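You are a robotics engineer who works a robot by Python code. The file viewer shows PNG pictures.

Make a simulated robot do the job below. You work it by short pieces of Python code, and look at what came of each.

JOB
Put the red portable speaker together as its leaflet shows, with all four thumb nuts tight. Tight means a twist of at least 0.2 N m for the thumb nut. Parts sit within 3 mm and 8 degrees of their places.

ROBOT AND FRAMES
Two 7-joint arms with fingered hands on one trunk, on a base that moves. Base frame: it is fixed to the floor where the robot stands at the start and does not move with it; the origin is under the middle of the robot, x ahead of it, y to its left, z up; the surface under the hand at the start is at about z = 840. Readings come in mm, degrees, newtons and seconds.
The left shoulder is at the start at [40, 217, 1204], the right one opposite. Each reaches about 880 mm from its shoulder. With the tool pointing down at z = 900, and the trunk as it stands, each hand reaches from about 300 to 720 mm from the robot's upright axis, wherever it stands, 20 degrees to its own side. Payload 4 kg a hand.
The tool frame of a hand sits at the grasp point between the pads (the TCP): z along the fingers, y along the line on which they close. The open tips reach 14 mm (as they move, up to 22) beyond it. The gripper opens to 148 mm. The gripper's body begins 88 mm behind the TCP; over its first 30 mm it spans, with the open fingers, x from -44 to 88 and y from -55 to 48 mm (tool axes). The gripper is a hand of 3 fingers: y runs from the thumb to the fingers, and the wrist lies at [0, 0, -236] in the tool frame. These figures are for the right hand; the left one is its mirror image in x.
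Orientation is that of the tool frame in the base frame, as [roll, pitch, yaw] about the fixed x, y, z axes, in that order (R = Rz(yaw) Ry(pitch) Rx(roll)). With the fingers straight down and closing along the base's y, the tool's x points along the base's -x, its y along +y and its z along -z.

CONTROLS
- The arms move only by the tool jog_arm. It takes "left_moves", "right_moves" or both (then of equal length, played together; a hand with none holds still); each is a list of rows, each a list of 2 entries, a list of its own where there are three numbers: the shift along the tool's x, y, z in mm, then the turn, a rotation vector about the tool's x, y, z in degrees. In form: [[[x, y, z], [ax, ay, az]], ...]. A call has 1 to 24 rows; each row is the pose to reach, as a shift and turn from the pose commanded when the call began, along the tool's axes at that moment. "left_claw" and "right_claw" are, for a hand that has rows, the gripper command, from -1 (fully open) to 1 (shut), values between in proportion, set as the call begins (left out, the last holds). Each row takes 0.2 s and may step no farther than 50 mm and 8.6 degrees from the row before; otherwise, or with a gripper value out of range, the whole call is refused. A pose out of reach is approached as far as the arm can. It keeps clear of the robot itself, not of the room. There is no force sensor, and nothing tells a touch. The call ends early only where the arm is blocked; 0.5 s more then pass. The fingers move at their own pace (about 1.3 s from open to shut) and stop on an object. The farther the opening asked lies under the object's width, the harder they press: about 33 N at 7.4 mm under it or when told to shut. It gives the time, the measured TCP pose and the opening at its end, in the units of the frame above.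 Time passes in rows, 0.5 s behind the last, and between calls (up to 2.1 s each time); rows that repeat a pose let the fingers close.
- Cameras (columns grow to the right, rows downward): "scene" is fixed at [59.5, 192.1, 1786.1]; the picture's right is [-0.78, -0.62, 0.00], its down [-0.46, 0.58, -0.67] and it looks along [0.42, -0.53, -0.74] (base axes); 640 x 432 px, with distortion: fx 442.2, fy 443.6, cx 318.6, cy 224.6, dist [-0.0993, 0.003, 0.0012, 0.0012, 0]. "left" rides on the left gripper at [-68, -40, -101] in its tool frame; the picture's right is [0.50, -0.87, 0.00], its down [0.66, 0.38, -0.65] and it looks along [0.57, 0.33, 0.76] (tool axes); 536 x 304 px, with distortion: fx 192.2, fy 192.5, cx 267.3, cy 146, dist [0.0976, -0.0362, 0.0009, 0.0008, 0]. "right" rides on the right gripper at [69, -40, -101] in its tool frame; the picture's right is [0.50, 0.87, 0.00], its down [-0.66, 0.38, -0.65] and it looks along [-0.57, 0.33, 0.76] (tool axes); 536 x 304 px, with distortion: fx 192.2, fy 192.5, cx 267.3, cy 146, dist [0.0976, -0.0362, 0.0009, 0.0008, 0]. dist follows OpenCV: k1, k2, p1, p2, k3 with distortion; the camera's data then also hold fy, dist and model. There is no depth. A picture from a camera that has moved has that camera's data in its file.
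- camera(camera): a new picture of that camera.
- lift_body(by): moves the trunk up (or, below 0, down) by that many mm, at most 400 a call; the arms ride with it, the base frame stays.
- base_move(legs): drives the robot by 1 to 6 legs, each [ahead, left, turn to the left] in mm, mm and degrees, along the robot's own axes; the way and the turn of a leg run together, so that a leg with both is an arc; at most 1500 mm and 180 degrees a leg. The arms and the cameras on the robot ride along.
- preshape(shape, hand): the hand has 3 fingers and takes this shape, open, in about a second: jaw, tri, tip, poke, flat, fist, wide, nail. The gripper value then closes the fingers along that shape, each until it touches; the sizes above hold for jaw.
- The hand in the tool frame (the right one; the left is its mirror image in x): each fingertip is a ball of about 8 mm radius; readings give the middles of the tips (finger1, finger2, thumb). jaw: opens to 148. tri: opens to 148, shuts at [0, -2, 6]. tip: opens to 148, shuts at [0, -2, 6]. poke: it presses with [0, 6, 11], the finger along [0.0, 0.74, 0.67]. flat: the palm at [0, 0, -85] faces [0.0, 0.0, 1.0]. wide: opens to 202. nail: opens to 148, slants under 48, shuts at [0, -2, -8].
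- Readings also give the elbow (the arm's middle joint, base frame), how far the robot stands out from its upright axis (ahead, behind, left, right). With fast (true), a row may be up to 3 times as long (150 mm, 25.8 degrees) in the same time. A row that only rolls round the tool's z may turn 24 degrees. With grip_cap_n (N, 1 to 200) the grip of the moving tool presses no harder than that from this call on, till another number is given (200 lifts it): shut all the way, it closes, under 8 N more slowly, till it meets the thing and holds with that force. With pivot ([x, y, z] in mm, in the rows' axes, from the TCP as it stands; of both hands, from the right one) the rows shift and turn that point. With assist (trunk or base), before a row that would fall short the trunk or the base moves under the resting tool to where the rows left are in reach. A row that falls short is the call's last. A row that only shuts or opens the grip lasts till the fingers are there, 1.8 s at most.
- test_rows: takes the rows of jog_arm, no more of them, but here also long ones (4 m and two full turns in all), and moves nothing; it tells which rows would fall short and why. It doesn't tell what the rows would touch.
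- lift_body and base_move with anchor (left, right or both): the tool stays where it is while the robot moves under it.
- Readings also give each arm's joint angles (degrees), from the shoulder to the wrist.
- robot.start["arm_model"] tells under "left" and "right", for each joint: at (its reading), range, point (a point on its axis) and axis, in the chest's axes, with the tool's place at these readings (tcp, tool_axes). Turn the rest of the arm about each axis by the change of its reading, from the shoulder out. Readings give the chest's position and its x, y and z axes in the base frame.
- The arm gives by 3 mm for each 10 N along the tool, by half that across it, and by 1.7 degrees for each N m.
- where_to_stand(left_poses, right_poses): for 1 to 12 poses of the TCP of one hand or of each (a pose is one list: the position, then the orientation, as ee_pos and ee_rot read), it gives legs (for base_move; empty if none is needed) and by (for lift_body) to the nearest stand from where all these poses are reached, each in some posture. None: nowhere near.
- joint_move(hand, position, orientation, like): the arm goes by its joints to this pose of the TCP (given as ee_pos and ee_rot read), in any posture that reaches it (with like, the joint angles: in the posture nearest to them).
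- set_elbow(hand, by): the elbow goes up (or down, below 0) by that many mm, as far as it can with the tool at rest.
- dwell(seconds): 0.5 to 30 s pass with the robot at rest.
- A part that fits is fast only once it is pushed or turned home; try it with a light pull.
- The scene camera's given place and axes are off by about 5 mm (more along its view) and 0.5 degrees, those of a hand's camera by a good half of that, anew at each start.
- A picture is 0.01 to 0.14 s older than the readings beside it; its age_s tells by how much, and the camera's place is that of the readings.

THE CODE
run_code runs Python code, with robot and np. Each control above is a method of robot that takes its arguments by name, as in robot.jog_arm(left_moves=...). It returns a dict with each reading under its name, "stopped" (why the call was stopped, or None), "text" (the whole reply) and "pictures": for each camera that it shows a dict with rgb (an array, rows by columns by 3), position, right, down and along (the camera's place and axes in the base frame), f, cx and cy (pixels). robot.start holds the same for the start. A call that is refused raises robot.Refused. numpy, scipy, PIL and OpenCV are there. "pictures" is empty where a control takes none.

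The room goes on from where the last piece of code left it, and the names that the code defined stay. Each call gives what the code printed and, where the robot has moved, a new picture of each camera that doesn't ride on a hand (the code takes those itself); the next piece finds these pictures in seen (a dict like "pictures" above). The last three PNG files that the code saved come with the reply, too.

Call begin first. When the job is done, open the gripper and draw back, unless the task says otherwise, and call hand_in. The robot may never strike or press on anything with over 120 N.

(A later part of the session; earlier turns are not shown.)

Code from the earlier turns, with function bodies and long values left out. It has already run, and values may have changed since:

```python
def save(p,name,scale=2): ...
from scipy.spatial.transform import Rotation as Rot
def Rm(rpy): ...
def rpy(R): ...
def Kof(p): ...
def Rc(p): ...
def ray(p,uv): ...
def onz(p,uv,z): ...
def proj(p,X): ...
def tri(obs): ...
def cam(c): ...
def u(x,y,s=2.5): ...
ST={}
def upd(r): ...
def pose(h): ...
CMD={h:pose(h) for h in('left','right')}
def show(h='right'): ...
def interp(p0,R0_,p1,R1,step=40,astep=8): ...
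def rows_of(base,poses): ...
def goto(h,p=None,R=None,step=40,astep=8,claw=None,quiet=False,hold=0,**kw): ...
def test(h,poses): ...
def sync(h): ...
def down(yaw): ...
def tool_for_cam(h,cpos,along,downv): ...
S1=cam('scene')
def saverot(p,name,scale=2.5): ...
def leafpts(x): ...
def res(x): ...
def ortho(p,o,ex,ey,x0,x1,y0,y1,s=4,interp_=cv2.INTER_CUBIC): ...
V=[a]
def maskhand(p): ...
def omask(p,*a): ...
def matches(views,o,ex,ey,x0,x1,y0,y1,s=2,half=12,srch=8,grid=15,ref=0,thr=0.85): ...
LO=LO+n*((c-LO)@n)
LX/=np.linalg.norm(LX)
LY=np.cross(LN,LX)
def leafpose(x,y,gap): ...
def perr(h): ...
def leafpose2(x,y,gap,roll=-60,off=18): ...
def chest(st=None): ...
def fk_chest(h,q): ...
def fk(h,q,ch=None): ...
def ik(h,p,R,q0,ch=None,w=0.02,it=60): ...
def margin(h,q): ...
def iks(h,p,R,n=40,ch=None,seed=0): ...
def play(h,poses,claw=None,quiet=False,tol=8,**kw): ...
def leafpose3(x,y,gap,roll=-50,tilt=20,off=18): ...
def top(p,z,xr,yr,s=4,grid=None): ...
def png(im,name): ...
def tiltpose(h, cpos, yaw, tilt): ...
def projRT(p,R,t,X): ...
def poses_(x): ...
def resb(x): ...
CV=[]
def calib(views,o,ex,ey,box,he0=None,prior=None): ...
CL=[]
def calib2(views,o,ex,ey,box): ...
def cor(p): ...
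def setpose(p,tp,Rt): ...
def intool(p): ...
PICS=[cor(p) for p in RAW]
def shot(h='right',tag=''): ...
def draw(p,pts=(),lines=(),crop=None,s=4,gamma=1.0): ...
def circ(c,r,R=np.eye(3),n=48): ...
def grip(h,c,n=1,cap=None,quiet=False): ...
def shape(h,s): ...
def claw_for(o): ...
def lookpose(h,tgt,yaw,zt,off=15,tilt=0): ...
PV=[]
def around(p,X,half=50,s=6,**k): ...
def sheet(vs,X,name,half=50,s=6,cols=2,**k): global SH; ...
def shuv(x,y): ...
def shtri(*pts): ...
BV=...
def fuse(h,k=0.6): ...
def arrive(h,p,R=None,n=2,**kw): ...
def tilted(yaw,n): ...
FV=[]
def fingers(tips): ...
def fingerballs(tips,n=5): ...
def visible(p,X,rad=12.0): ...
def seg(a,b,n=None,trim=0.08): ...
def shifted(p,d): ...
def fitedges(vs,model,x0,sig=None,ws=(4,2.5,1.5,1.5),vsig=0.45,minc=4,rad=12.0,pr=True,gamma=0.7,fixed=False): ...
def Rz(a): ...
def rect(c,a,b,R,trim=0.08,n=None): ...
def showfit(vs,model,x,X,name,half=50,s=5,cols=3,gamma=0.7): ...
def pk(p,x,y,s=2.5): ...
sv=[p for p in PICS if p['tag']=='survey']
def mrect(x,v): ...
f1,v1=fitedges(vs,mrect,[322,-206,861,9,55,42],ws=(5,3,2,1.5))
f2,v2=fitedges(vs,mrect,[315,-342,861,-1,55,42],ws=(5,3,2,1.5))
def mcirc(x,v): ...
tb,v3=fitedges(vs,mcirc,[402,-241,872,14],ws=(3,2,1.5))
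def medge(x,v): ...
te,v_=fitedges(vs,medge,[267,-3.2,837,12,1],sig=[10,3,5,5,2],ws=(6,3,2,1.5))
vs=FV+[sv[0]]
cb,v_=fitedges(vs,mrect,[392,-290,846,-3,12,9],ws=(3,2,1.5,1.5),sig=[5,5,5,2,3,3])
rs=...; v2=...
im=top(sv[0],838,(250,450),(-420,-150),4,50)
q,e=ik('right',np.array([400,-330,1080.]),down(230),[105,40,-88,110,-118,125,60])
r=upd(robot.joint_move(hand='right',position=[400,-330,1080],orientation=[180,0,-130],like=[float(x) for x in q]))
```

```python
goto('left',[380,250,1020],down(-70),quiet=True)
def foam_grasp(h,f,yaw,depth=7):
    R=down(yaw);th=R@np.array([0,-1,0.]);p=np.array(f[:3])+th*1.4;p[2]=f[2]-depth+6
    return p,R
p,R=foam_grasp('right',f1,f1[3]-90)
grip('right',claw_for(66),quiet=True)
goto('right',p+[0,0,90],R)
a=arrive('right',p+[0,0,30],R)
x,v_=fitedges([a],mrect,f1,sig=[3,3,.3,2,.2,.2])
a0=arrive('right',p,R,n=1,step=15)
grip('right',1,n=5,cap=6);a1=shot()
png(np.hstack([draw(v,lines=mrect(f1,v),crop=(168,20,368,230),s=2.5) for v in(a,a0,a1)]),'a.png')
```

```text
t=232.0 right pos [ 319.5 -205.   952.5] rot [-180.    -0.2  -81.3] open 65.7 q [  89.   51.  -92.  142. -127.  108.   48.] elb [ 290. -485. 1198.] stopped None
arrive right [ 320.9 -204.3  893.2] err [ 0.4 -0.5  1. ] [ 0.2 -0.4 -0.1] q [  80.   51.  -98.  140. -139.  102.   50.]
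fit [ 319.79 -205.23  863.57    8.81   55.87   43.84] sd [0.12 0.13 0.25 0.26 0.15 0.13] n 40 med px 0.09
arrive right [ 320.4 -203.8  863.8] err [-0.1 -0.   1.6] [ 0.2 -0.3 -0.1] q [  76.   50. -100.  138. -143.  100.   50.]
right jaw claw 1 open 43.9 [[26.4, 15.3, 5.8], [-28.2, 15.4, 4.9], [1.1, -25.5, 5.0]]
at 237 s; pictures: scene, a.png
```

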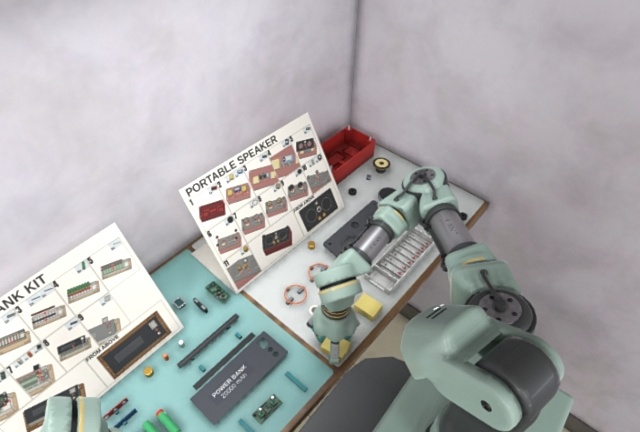

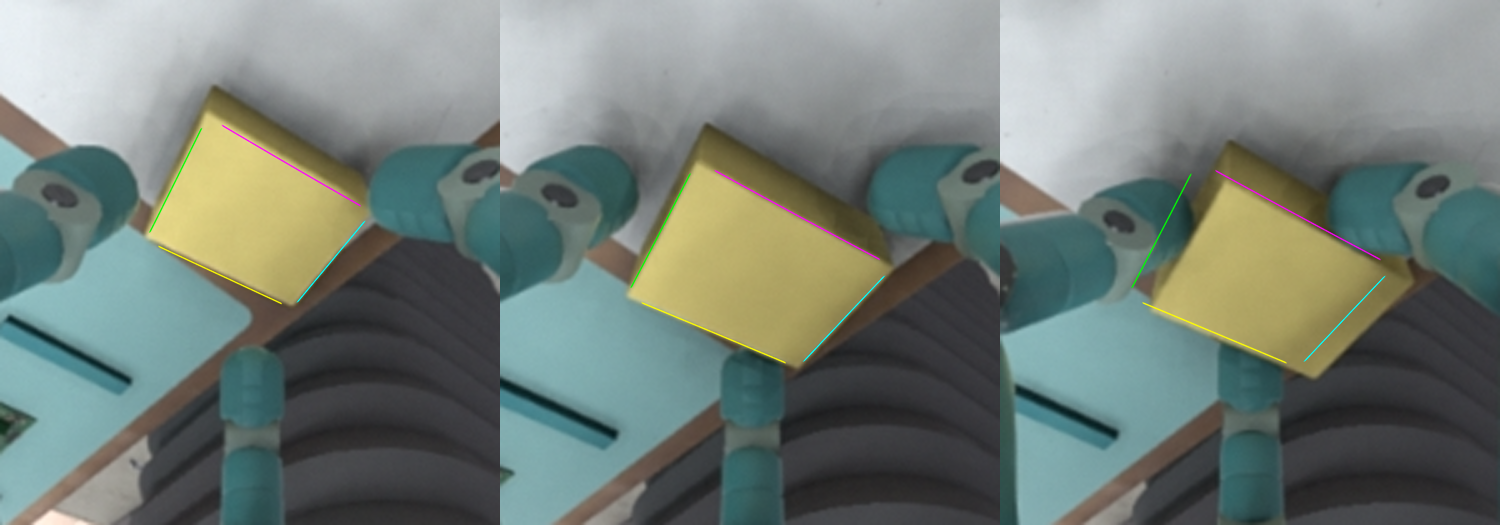

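```python
goto('right',CMD['right'][0]+[0,0,20],step=8,quiet=True)
goto('right',CMD['right'][0]+[0,0,40],step=20);a=shot()
def mrect6(x,v): return rect(x[:3],55.6,43.7,Rot.from_euler('xyz',x[3:6],degrees=True).as_matrix())
at=intool(a)
x,v_=fitedges([at],mrect6,[0,8,-1,0,0,90],sig=[5,5,3,5,5,5],ws=(5,3,2,1.5))
png(draw(at,lines=mrect6(x,at),crop=(168,20,368,230),s=3),'a.png');print(ST['right_fingertips'])
```

```text
t=239.2 right pos [ 320.6 -205.1  922.9] rot [180.   -0.3 -81.2] open 43.3 q [  83.   51.  -95.  141. -134.  105.   49.] elb [ 289. -483. 1179.] stopped None
fit [-0.43  9.1  -0.79  0.07  0.19 90.39] sd [0.27 0.16 0.41 0.37 0.46 0.24] n 42 med px 0.09
[[27.5, 15.3, 5.3], [-27.7, 15.9, 5.0], [1.1, -25.5, 5.0]]
at 239 s; pictures: scene, a.png
```

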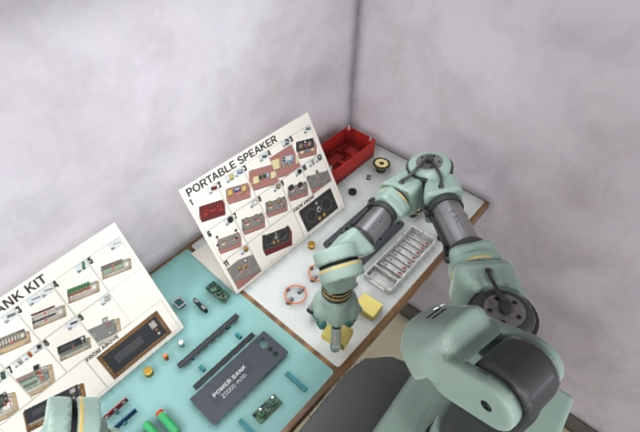

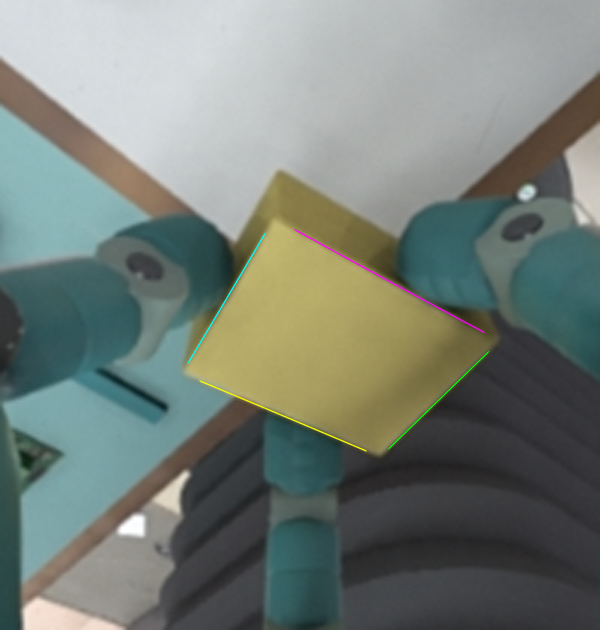

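```python
R=down(-93.3);tgt=np.array([515,-192,863.2]);p=tgt-R@x[:3]
goto('right',[p[0],p[1],930],R,step=30)
arrive('right',p+[0,0,10],R,n=1,step=20);goto('right',p+[0,0,-0.3],step=5)
grip('right',claw_for(64),n=2,quiet=True)
goto('right',p+[0,0,40],step=15,quiet=True);a=shot()
f1n,_=fitedges([a],mrect,[*tgt,-3.3,55.6,43.7],sig=[3,3,.3,2,.1,.1])
goto('right',p+[0,0,70],quiet=True)
p,R=foam_grasp('right',f2,f2[3]-90)
goto('right',p+[0,0,70],R)
a=arrive('right',p+[0,0,30],R)
x,v_=fitedges([a],mrect,f2,sig=[3,3,.3,2,.2,.2])
a0=arrive('right',p,R,n=1,step=15)
grip('right',1,n=5,cap=6);a1=shot()
goto('right',CMD['right'][0]+[0,0,20],step=8,quiet=True)
goto('right',CMD['right'][0]+[0,0,60],step=20);at=intool(shot())
x,v_=fitedges([at],mrect6,[0,8,-1,0,0,90],sig=[5,5,3,5,5,5],ws=(5,3,2,1.5))
png(draw(at,lines=mrect6(x,at),crop=(168,20,368,230),s=3),'a.png');print(ST['right_fingertips'])
```

```text
t=241.3 right pos [ 523.4 -194.3  932.1] rot [-179.8    0.   -93.3] open 43.3 q [  87.   37.  -93.   96. -125.  103.   29.] elb [ 347. -417. 1197.] stopped None
arrive right [ 524.2 -193.3  872.5] err [ 0.1 -0.3  0.1] [ 0.  -0.1  0.2] q [  80.   36.  -94.   93. -128.   97.   31.]
t=243.7 right pos [ 526.5 -193.   862.2] rot [180.   -0.1 -93.2] open 43.3 q [  79.   36.  -94.   92. -128.   96.   31.] elb [ 348. -404. 1149.] stopped None
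fit [ 515.4  -191.01  863.27   -3.7    55.6    43.73] sd [0.1  0.14 0.24 0.26 0.09 0.09] n 42 med px 0.06
t=249.0 right pos [ 316.7 -342.1  931.1] rot [-179.8    0.2  -89.8] open 64.2 q [  85.   78.  -94.  137. -129.  101.   28.] elb [ 146. -564. 1201.] stopped None
arrive right [ 315.2 -338.4  893.2] err [0.4 0.4 0.7] [ 0.2  0.1 -0.2] q [  79.   76.  -96.  136. -133.   96.   32.]
fit [ 313.84 -339.74  863.65    0.62   55.57   43.6 ] sd [0.12 0.14 0.26 0.27 0.16 0.13] n 39 med px 0.10
arrive right [ 314.6 -338.1  863.7] err [-0.2  0.7  1.3] [-0.2 -0.   0. ] q [  81.   75. -104.  134. -135.   90.   36.]
right jaw claw 1 open 47.8 [[28.1, 14.5, 5.8], [-28.3, 16.6, 5.9], [-0.4, -30.2, 4.3]]
t=256.1 right pos [ 315.8 -338.8  942.8] rot [-179.9   -0.2  -89.7] open 48.5 q [  91.   77.  -97.  138. -127.  103.   29.] elb [ 153. -562. 1204.] stopped None
fit [ 1.69  1.79 -3.33  0.96  3.62 88.07] sd [0.22 0.14 0.35 0.36 0.5  0.25] n 42 med px 0.12
[[28.1, 14.5, 5.8], [-27.8, 15.9, 4.8], [-0.4, -30.2, 4.3]]
at 256 s; pictures: scene, a.png
```

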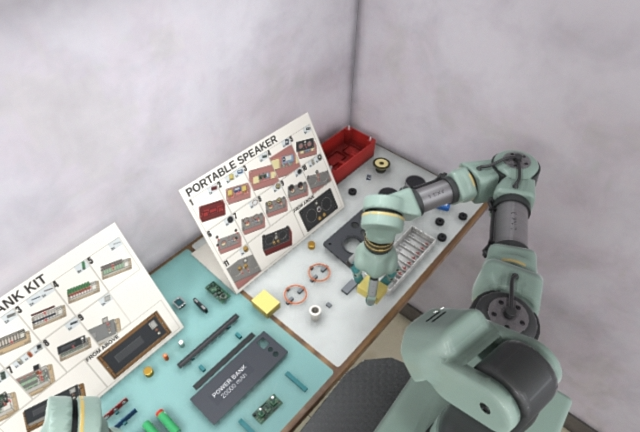

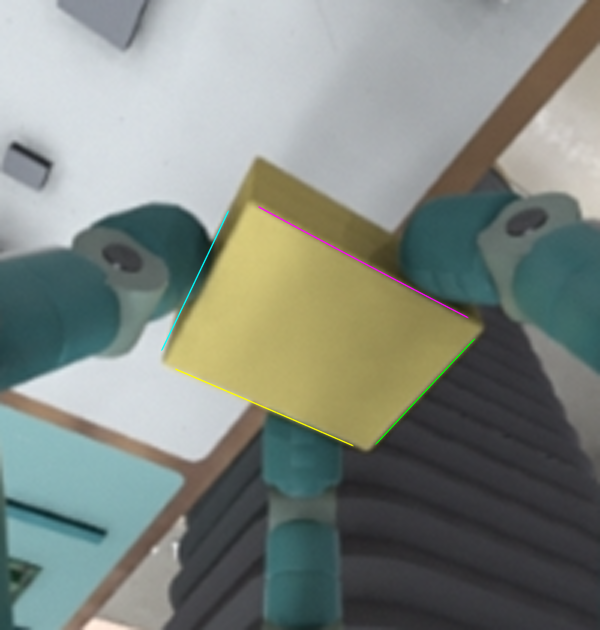

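```python
R=down(-93.3);tgt=np.array([515,-191.5,888.6]);p=tgt-R@np.array([0.3,3.5,-1])
goto('right',[p[0],p[1],945],R,step=30)
arrive('right',p+[0,0,10],R,n=1,step=20);goto('right',p,step=5)
grip('right',claw_for(64),n=2,quiet=True)
goto('right',p+[0,0,40],step=15,quiet=True);a=shot()
f2n,_=fitedges([a],mrect,[*tgt,-3.3,55.6,43.7],sig=[3,3,.5,2,.1,.1])
goto('right',p+[0,0,60],quiet=True)
R=down(-100);grip('right',claw_for(42),quiet=True)
goto('right',[400,-240,945],R)
b=arrive('right',tb[:3]+[0,0,25],R)
tb2,v_=fitedges([b]+FV+[sv[0]],mcirc,tb,ws=(3,2,1.5))
png(np.hstack([draw(a,lines=mrect(f2n,a),crop=(168,20,368,230),s=3),draw(b,lines=mcirc(tb2,b),crop=(168,20,368,230),s=3)]),'a.png')
```

```text
t=258.6 right pos [ 519.  -190.7  947. ] rot [179.9   0.  -93.3] open 47.8 q [  90.   37.  -94.   97. -123.  103.   31.] elb [ 347. -416. 1207.] stopped None
arrive right [ 518.9 -192.3  899.4] err [ 0.4 -0.9  1.8] [ 0.1  0.1 -0. ] q [  85.   37.  -95.   96. -125.   98.   32.]
t=261.3 right pos [ 519.2 -192.   887.6] rot [179.9   0.  -93.3] open 48.1 q [  84.   37.  -95.   95. -126.   98.   33.] elb [ 348. -411. 1169.] stopped None
fit [ 514.1  -191.95  887.54   -2.51   55.53   43.66] sd [0.1  0.17 0.31 0.27 0.09 0.09] n 44 med px 0.10
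t=268.6 right pos [ 399.4 -244.   944.6] rot [-180.    -0.3  -99.7] open 41.7 q [  88.   54.  -93.  125. -127.  105.   48.] elb [ 277. -494. 1200.] stopped None
arrive right [ 399.1 -239.1  902.8] err [-0.8  0.6  0.6] [ 0.1 -0.2 -0.1] q [  83.   53.  -94.  124. -131.  101.   50.]
fit [ 399.71 -239.77  877.21   14.06] sd [0.25 0.25 0.45 0.05] n 189 med px 0.08
at 270 s; pictures: scene, a.png
```

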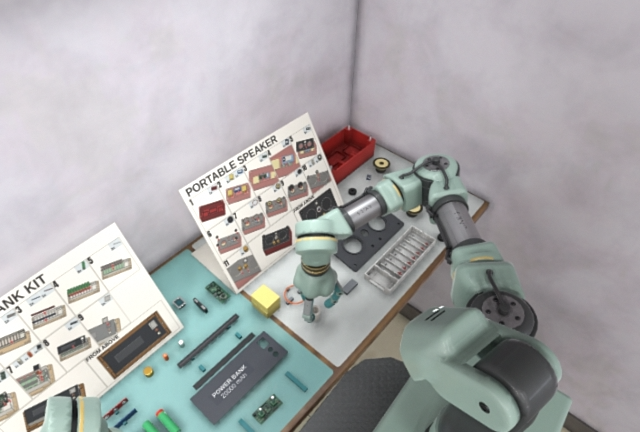

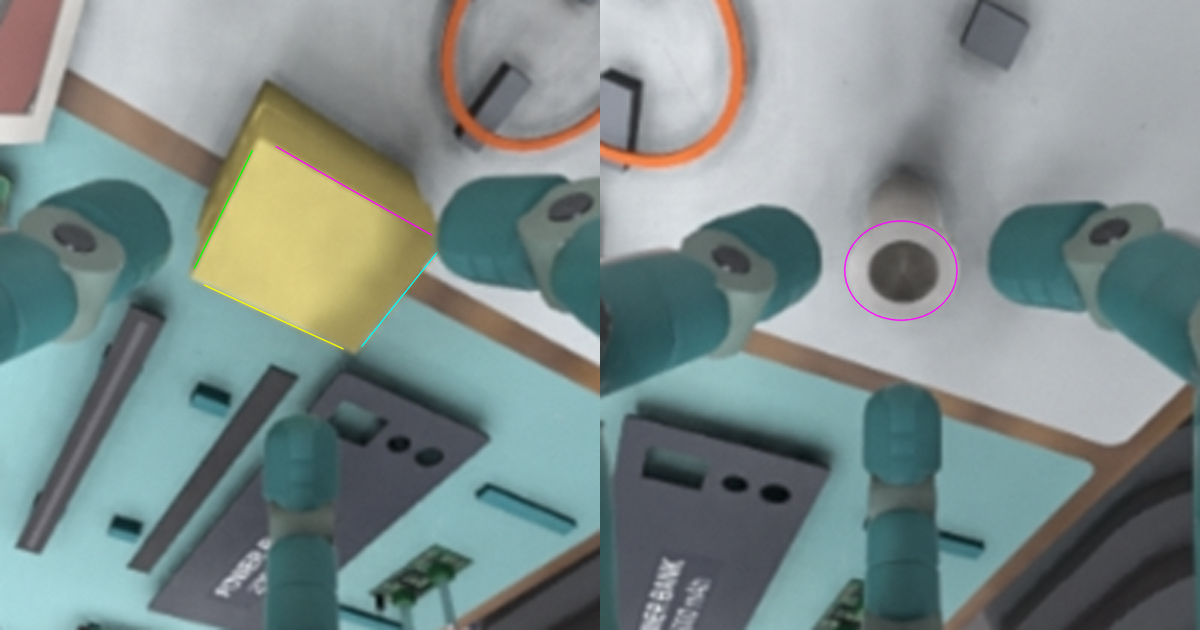

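```python
goto('left',[400,390,1030],down(-70),quiet=True)
p=tb2[:3]+[0,0,-4]
a0=arrive('right',p,R,n=1,step=12)
grip('right',1,n=5,cap=5);a1=shot()
goto('right',p+[0,0,20],step=8,quiet=True);goto('right',p+[0,0,70],step=20);at=intool(shot())
x,_=fitedges([at],mcirc,[0,0,-4,14.06],sig=[3,3,2,.05])
png(np.hstack([draw(v,crop=(188,20,348,230),s=3) for v in(a0,a1)]+[draw(at,lines=mcirc(x,at),crop=(188,20,348,230),s=3)]),'a.png')
test('right',interp(*CMD['right'],np.array([348,100,945.]),down(-100))+interp(np.array([348,100,945.]),down(-100),np.array([348,100,873.]),down(-100)))
```

```text
arrive right [ 399.7 -240.   874.2] err [-0.1 -0.2  1. ] [-0.  -0.1 -0.1] q [  79.   53.  -96.  123. -134.   98.   51.]
right jaw claw 1 open 17.3 [[14.3, 7.7, 6.6], [-16.1, 8.7, 5.3], [0.4, -16.5, 5.9]]
t=277.5 right pos [ 398.7 -240.8  943.1] rot [-180.     0.  -100.1] open 17.3 q [  89.   54.  -94.  125. -126.  104.   49.] elb [ 280. -494. 1200.] stopped None
fit [-1.7   1.45 -3.88 14.06] sd [0.31 0.19 0.46 0.05] n 46 med px 0.11
every row is in reach
right fingertips at the last pose, as now bent (base frame): [[338.0, 88.0, 867.0], [342.0, 118.0, 867.0], [364.0, 98.0, 867.0]]
at 277 s; pictures: scene, a.png
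```

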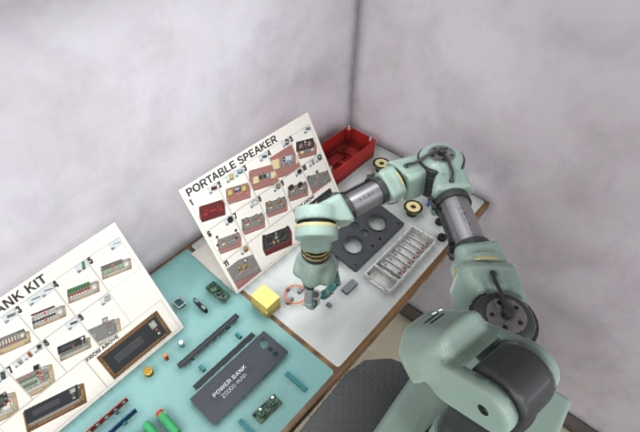

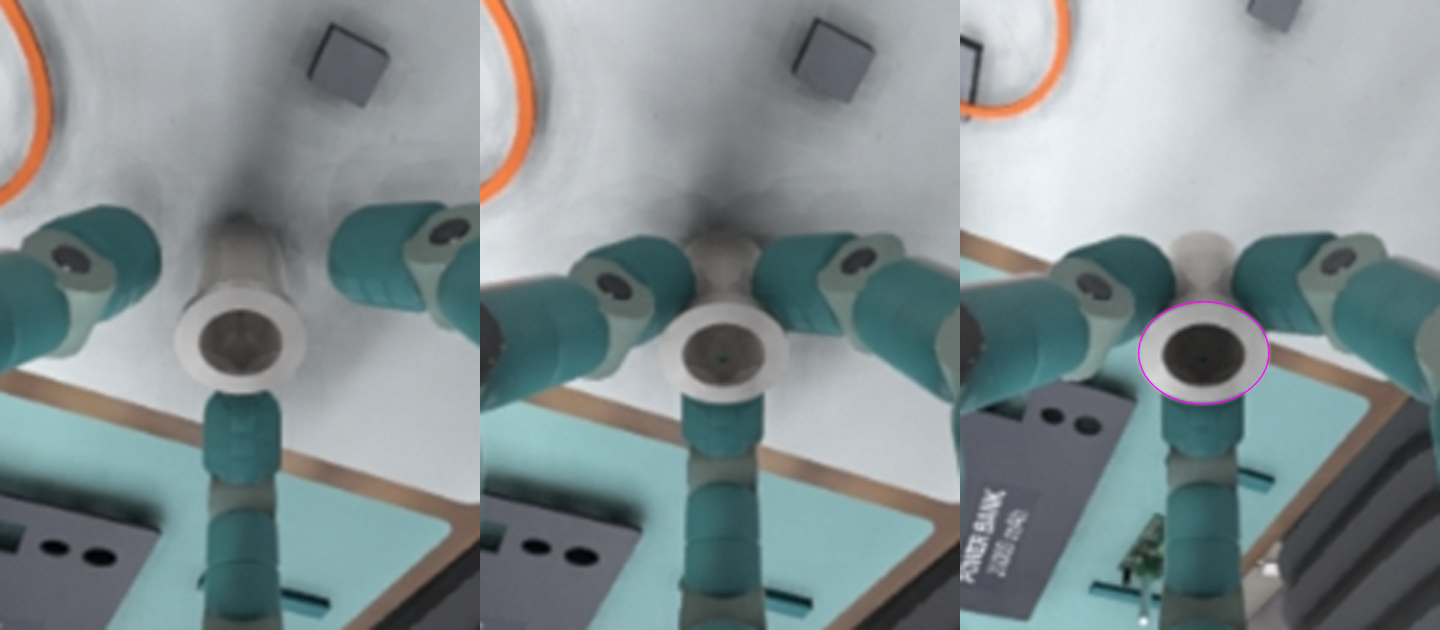

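```python
goto('right',[400,0,950],R,quiet=True);goto('right',[350,100,930],R)
arrive('right',[350,100,883],R,n=1,step=15)
goto('right',[350,100,873.2],step=4);a0=shot()
grip('right',claw_for(42),n=2,quiet=True);a1=shot()
goto('right',[350,100,930],step=15);a2=shot()
tb3,_=fitedges([a1,a2],mcirc,[349,101,877.2,14.06],sig=[3,3,.5,.05])
png(np.hstack([draw(v,crop=(188,20,348,230),s=3) for v in(a0,a1,a2)]),'a.png')
```

```text
t=280.4 right pos [348.7  99.2 930.9] rot [-179.9   -0.1 -100.3] open 17.8 q [  84.   -2.  -91.  106. -132.  111.   82.] elb [ 400. -174. 1168.] stopped None
arrive right [350.1 100.1 882.9] err [ 0.1  0.1 -0.1] [ 0.  -0.1 -0.1] q [  80.   -2.  -95.  105. -136.  107.   83.]
t=283.0 right pos [348.9 100.2 873.8] rot [-179.8    0.  -100. ] open 18.0 q [  78.   -2.  -96.  104. -136.  106.   83.] elb [ 393. -176. 1129.] stopped None
t=285.6 right pos [349.4 100.7 930.3] rot [-179.8    0.  -100. ] open 41.5 q [  84.   -2.  -91.  106. -132.  110.   82.] elb [ 405. -177. 1167.] stopped None
fit [349.19 100.52 877.43  14.07] sd [0.33 0.38 0.38 0.04] n 98 med px 0.07
at 286 s; pictures: scene, a.png
```

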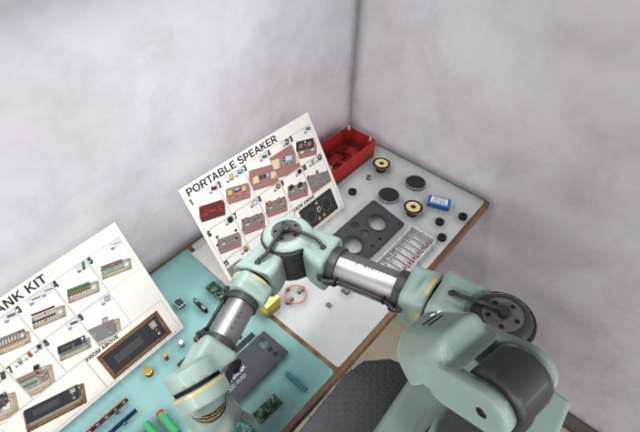

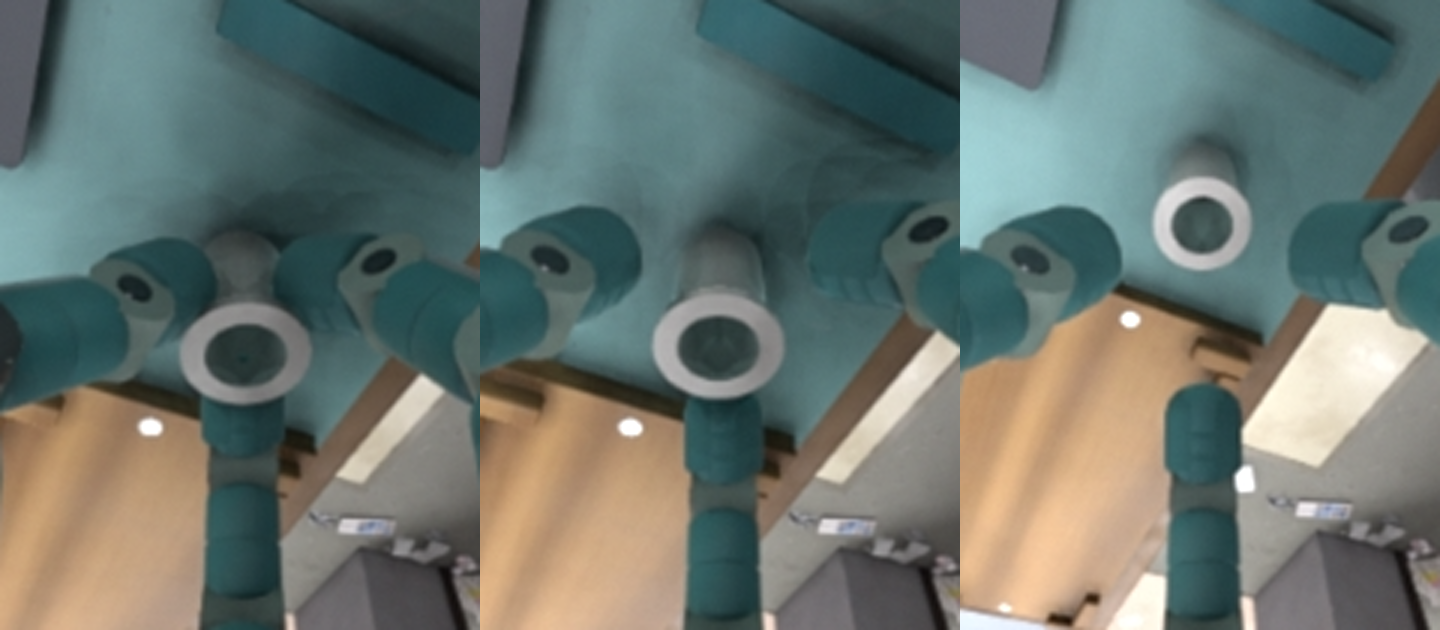

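```python
goto('right',[400,0,1000],down(-100),quiet=True);goto('right',[420,-150,1040],down(-100))
side=[p for p in PICS if p['h']=='left' and abs(p['position'][1]-470)<15 and abs(p['position'][0]-250)<15][0]
def ony(p,uv,y):
    d=ray(p,uv)[0];return p['position']+d*(y-p['position'][1])/d[1]
for pt in [(1090,680),(1050,540),(1000,380),(975,280),(560,690),(600,520),(880,110),(672,215)]:
    print(pt,[ony(side,u(*pt,3),y).round(0) for y in(150,100,0,-100,-150)])
S=shot('scene');save(S,'s.png',2)
for pt in [(925,897),(1000,905),(860,925),(760,1060)]:
    print(pt,[onz(S1,u(*pt),z).round(0) for z in(800,900,1000)])
```

```text
t=288.3 right pos [ 418.8 -148.1 1039.8] rot [-180.     0.1 -100.1] open 41.5 q [  99.   38.  -87.  119. -118.  115.   53.] elb [ 342. -420. 1252.] stopped None
(1090, 680) [array([223., 150., 966.]), array([219., 100., 953.]), array([211.,   0., 926.]), array([ 202., -100.,  898.]), array([ 198., -150.,  885.])]
(1050, 540) [array([225., 150., 893.]), array([221., 100., 868.]), array([214.,   0., 818.]), array([ 206., -100.,  768.]), array([ 202., -150.,  743.])]
(1000, 380) [array([225., 150., 769.]), array([221., 100., 724.]), array([213.,   0., 636.]), array([ 205., -100.,  547.]), array([ 201., -150.,  502.])]
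(975, 280) [array([228., 150., 658.]), array([224., 100., 596.]), array([217.,   0., 473.]), array([ 210., -100.,  349.]), array([ 207., -150.,  288.])]
(560, 690) [array([-149.,  150.,  919.]), array([-211.,  100.,  898.]), array([-335.,    0.,  856.]), array([-460., -100.,  814.]), array([-522., -150.,  792.])]
(600, 520) [array([-155.,  150.,  768.]), array([-218.,  100.,  723.]), array([-344.,    0.,  634.]), array([-470., -100.,  545.]), array([-533., -150.,  501.])]
(880, 110) [array([177., 150., 287.]), array([165., 100., 168.]), array([142.,   0., -71.]), array([ 119., -100., -310.]), array([ 108., -150., -430.])]
(672, 215) [array([-161.,  150.,  233.]), array([-225.,  100.,  105.]), array([-353.,   -0., -151.]), array([-481., -100., -407.]), array([-545., -150., -534.])]
(925, 897) [array([ 255., -253.,  800.]), array([ 236., -208.,  900.]), array([ 216., -162., 1000.])]
(1000, 905) [array([ 194., -290.,  800.]), array([ 181., -241.,  900.]), array([ 167., -192., 1000.])]
(860, 925) [array([ 288., -192.,  800.]), array([ 265., -153.,  900.]), array([ 241., -114., 1000.])]
(760, 1060) [array([282., -37., 800.]), array([259., -14., 900.]), array([ 237.,    9., 1000.])]
at 288 s; pictures: scene, s.png
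```

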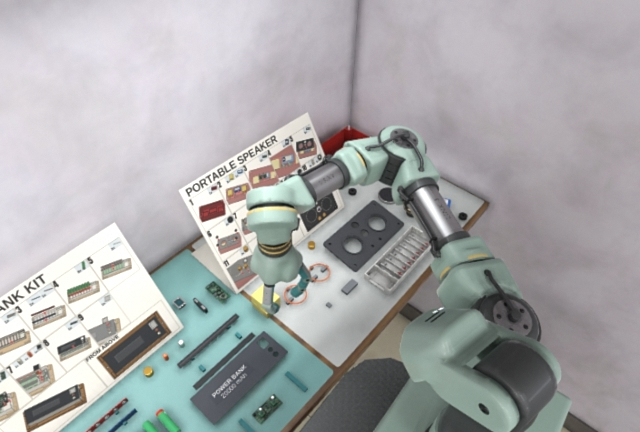

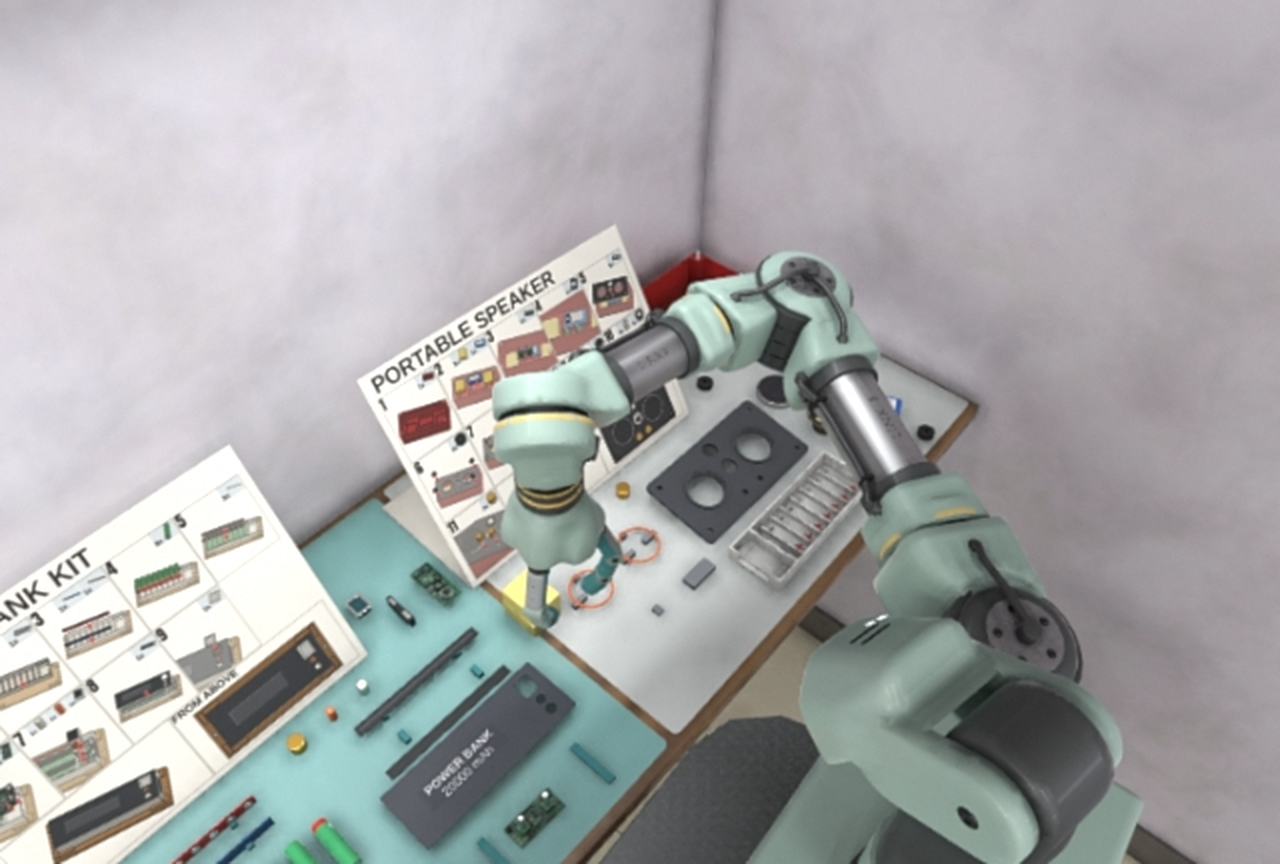

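```python
for pt in [(50,628),(205,665),(500,580)]: print('floor',onz(side,u(*pt,3),0))
shape('right','wide')
for c in [-1,-0.7,-0.4]:
    grip('right',c,n=3)
def chest_at(x,y,hd,z): return np.array([x,y,z])+Rz(hd)@np.array([7.5,2.5,0]),Rz(hd)
ch=chest_at(-43,-424,40,1130)
q=np.array(ST['right_joint angles'])
for p_,yaw in [((400,-300,1040),260),((500,-600,1040),220),((560,-720,1000),190),((692,-783,960),177),((692,-783,890),177)]:
    for k in range(3): q,e=ik('right',np.array(p_,float),down(yaw),q,ch)
    print(p_,q.round(0),round(e,1),fk('right',q,ch)[2][3].round(0))
```

```text
floor [-3971.1  -162.4     0. ]
floor [-3940.1  -745.6     0. ]
floor [-1918.1  -852.5     0. ]
right wide claw -1 open 198.4 [[93.6, 54.5, -10.8], [-91.7, 52.7, -10.2], [-1.4, -108.2, -13.7]]
right wide claw -0.7 open 169.6 [[80.6, 47.6, -0.8], [-81.2, 46.8, -1.2], [-0.1, -93.8, -0.9]]
right wide claw -0.4 open 140.9 [[67.5, 38.5, 6.7], [-67.9, 38.8, 5.8], [0.7, -78.7, 5.5]]
(400, -300, 1040) [ 105.   44.  -82.  115. -117.  127.   79.] 0.0 [ 484. -559. 1211.]
(500, -600, 1040) [ 123.   89.  -94.  115. -144.  156.   52.] 0.0 [ 383. -819. 1148.]
(560, -720, 1000) [ 121.   99.  -96.   97. -158.  156.   51.] 0.0 [ 345. -852. 1116.]
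(692, -783, 960) [ 123.   81. -119.   48. -129.  118.   59.] 0.1 [ 414. -782. 1165.]
(692, -783, 890) [ 110.   83. -118.   50. -115.  103.   67.] 0.0 [ 413. -786. 1144.]
at 293 s; pictures: scene
```

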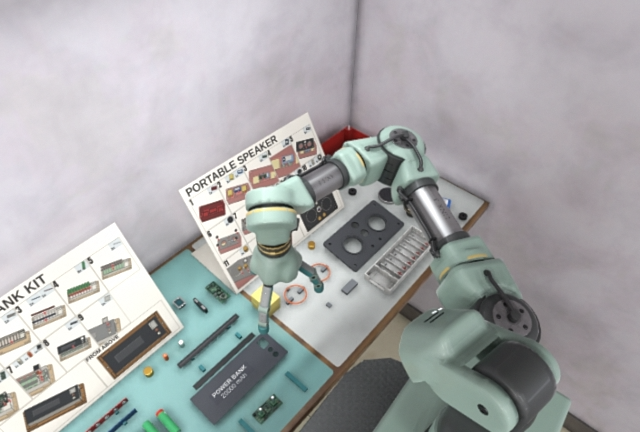

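```python
def drive(legs,**k):
    r=upd(robot.base_move(legs=[[float(a) for a in l] for l in legs],**k));sync('left');sync('right')
    odd=[l for l in r['text'].split('\n') if not l.startswith(('clock','left_','right_','trunk travel','robot x','stands out','chest','at ','right joints allow','left joints allow'))]
    print('base',ST['robot x, y, heading'],'stands',ST['stands out'],r['stopped'],odd)
def drive_to(x,y,hd=None,**k):
    bx,by,b=ST['robot x, y, heading'];d=Rz(-b)@np.array([x-bx,y-by,0]);legs=[[d[0],d[1],0]]
    if hd is not None and abs(hd-b)>0.3: legs.append([0,0,hd-b])
    drive(legs,**k)
def lift(by,**k):
    r=upd(robot.lift_body(by=float(by),**k));sync('left');sync('right');print('chest',ST['chest position'],r['stopped'])
grip('right',-0.62,n=2)
goto('left',[380,300,1100],down(-70),quiet=True);goto('right',[420,-200,1100],down(-110),quiet=True)
drive([[-300,0,0],[0,0,40]])
lift(-50);show('right');show('left')
bx,by,b=ST['robot x, y, heading']
tgt=np.array([bx+735,by-359,1010])
test('right',interp(*CMD['right'],tgt,down(177)))
```

```text
right wide claw -0.62 open 161.5 [[77.9, 45.1, 1.3], [-78.0, 44.7, 1.6], [0.7, -90.3, 1.1]]
base [-291.7, 1.1, 39.4] stands [517.0, 276.0, 593.0, 518.0] None []
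chest [-291.1, 2.5, 1157.2] None
t=301.6 right pos [ 157.   111.9 1050.6] rot [179.9   0.1 -70.7] open 161.5 q [ 106.   45.  -86.  116. -115.  122.   51.] elb [ 229. -153. 1238.] stopped None
t=301.6 left pos [-192.2  472.6 1051.3] rot [179.8   0.1 -30.3] open 146.7 q [ 113.   62.  -92.  123. -114.  124.   39.] elb [-452.  548. 1231.] stopped None
every row is in reach
right fingertips at the last pose, as now bent (base frame): [[369.0, -308.0, 1009.0], [525.0, -316.0, 1009.0], [440.0, -447.0, 1009.0]]
at 302 s; pictures: scene
```

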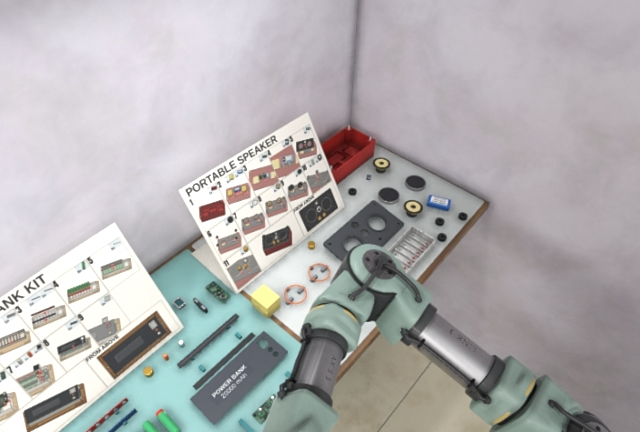

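```python
goto('right',tgt,down(177));print(ST['stands out'],ST['chest position'])
a=shot();
# check odometry against the leaflet
TRx=matches([V[0] if V[0].get('cor') else PICS[V[0]['id']],a],LO,LX,LY,0,420,0,300)
save(a,'a.png',2.5)
print(len(TRx))
test('right',interp(*CMD['right'],tgt-[0,0,125],down(177)))
```

```text
t=306.0 right pos [ 444.5 -357.1 1006.8] rot [179.9   0.  177.4] open 161.5 q [ 107.   80.  -91.   48. -145.  130.   52.] elb [ 170. -361. 1184.] stopped None
[467.0, 276.0, 591.0, 823.0] [-290.7, 1.4, 1157.4]
45
every row is in reach
right fingertips at the last pose, as now bent (base frame): [[369.0, -308.0, 884.0], [525.0, -316.0, 884.0], [440.0, -447.0, 884.0]]
at 306 s; pictures: scene, a.png
```

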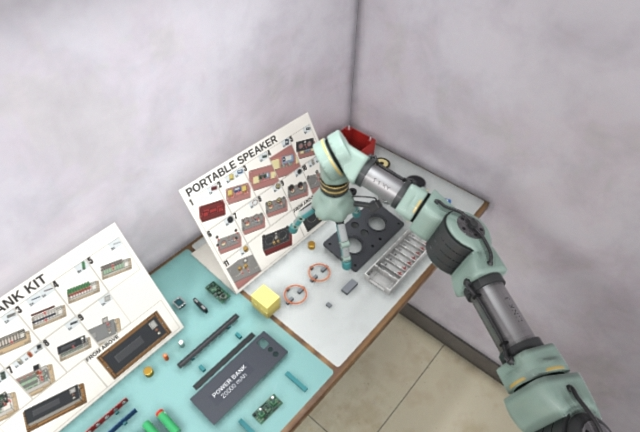

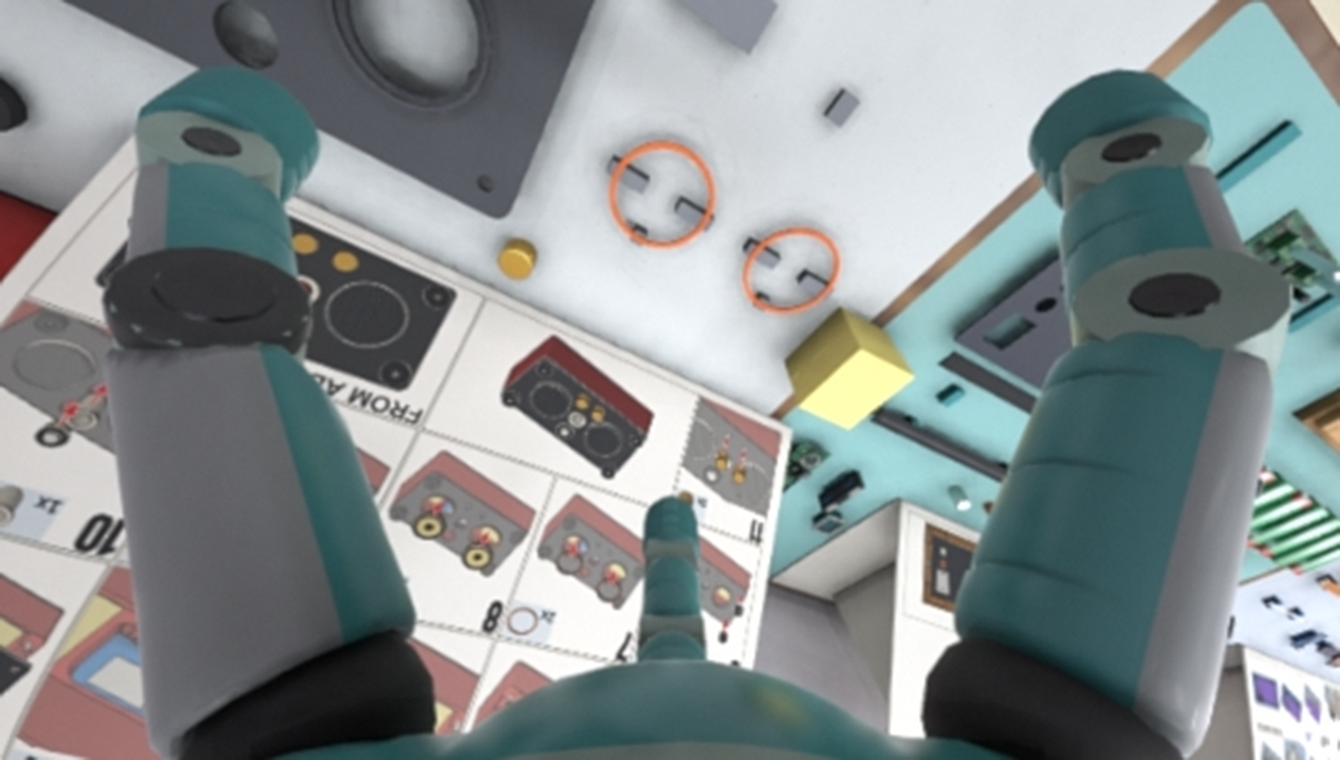

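```python
x,_=fitedges([a],mrect,f2n,sig=[10,10,.1,3,.05,.05],ws=(5,3,2));print(f2n)
drive_to(-291,-380);drive_to(-130,-405);show()
b=shot(tag='box');save(b,'a.png',2.5)
```

```text
fit [ 513.18 -190.06  887.58   -2.59   55.55   43.68] sd [0.17 0.22 0.1  0.54 0.05 0.05] n 48 med px 0.25
[ 514.1 -192.   887.5   -2.5   55.5   43.7]
base [-296.7, -378.5, 39.1] stands [466.0, 276.0, 590.0, 824.0] None []
base [-125.1, -410.6, 39.1] stands [469.0, 276.0, 590.0, 824.0] None []
t=310.9 right pos [ 611.2 -764.6 1006.6] rot [180.   -0.1 177.2] open 161.5 q [ 107.   80.  -91.   48. -145.  130.   52.] elb [ 332. -769. 1184.] stopped None
at 311 s; pictures: scene, a.png
```

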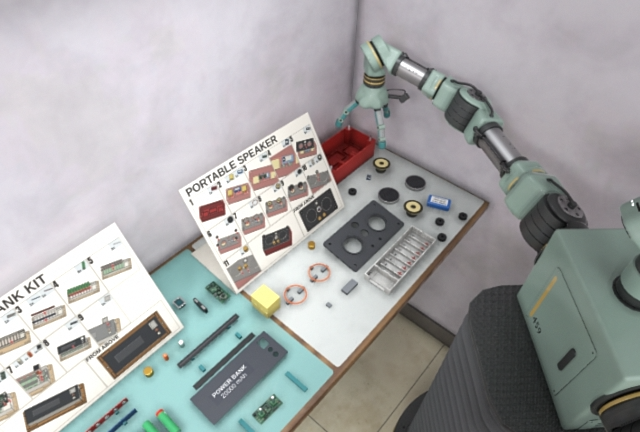

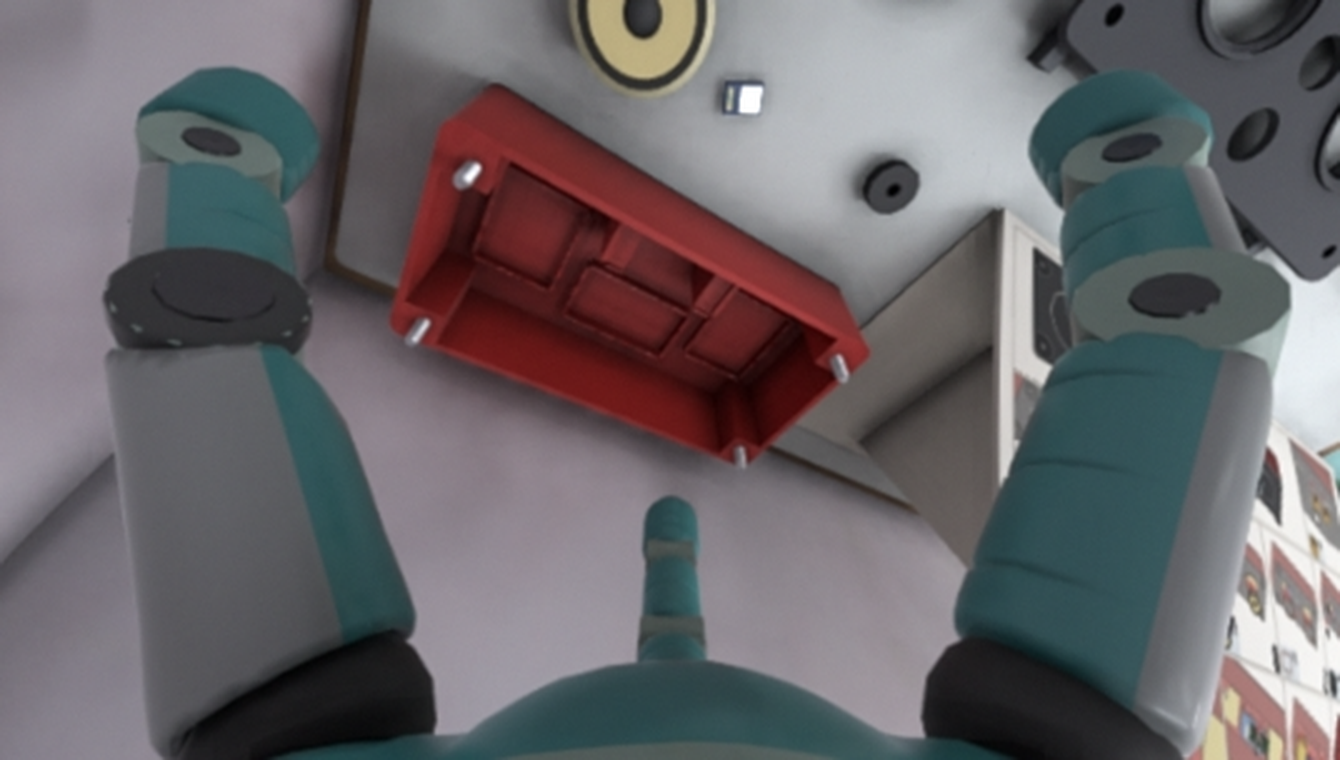

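```python
drive_to(-47,-422);show()
b2=shot(tag='box')
goto('right',[690,-780,960],down(177));b3=shot(tag='box')
def boxR(x): return Rz(x[3])
def mbox0(x,v):
    # x: cx,cy,ztop,yaw,W,L,H,wall
    c=np.array(x[:3]);R=Rz(x[3]);W,L,H,t=x[4:8];out=[]
    def S(a,b): out.append(seg(c+R@np.array(a,float),c+R@np.array(b,float),30 if abs(a[1]-b[1])>100 else 14,0.02))
    for s in(-1,1):
        S([s*W/2,-100,0],[s*W/2,100,0]);S([-45,s*L/2,0],[45,s*L/2,0])
        S([s*(W/2-t),-85,0],[s*(W/2-t),85,0]);S([-30,s*(L/2-t),0],[30,s*(L/2-t),0])
    S([-W/2,-100,-H],[-W/2,100,-H])
    return out
vs=[b,b2,b3]+BV[:3]
bx0,vv=fitedges(vs,mbox0,[697,-741,901,-3.3,116,226,63,4],sig=[5,5,3,2,4,4,2,1.5],ws=(4,3,2,1.5,1.5),minc=2)
showfit(vv[:4],mbox0,bx0,bx0[:3],'a.png',half=130,s=3,cols=2,gamma=.6)
```

```text
base [-49.7, -418.8, 39.3] stands [465.0, 276.0, 592.0, 822.0] None []
t=312.7 right pos [ 686.  -776.9 1008. ] rot [-180.     0.1  177.1] open 161.5 q [ 107.   80.  -91.   49. -145.  130.   53.] elb [ 412. -779. 1183.] stopped None
t=313.8 right pos [ 692.8 -777.7  959.7] rot [-180.     0.   177.3] open 161.5 q [  97.   81.  -89.   49. -135.  119.   59.] elb [ 412. -779. 1171.] stopped None
fit [ 695.3  -741.96  901.75   -3.32  112.03  222.66   67.35    0.03] sd [0.34 0.19 0.35 0.03 0.19 0.35 0.17 0.04] n 1133 med px 0.13
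at 314 s; pictures: scene, a.png
```

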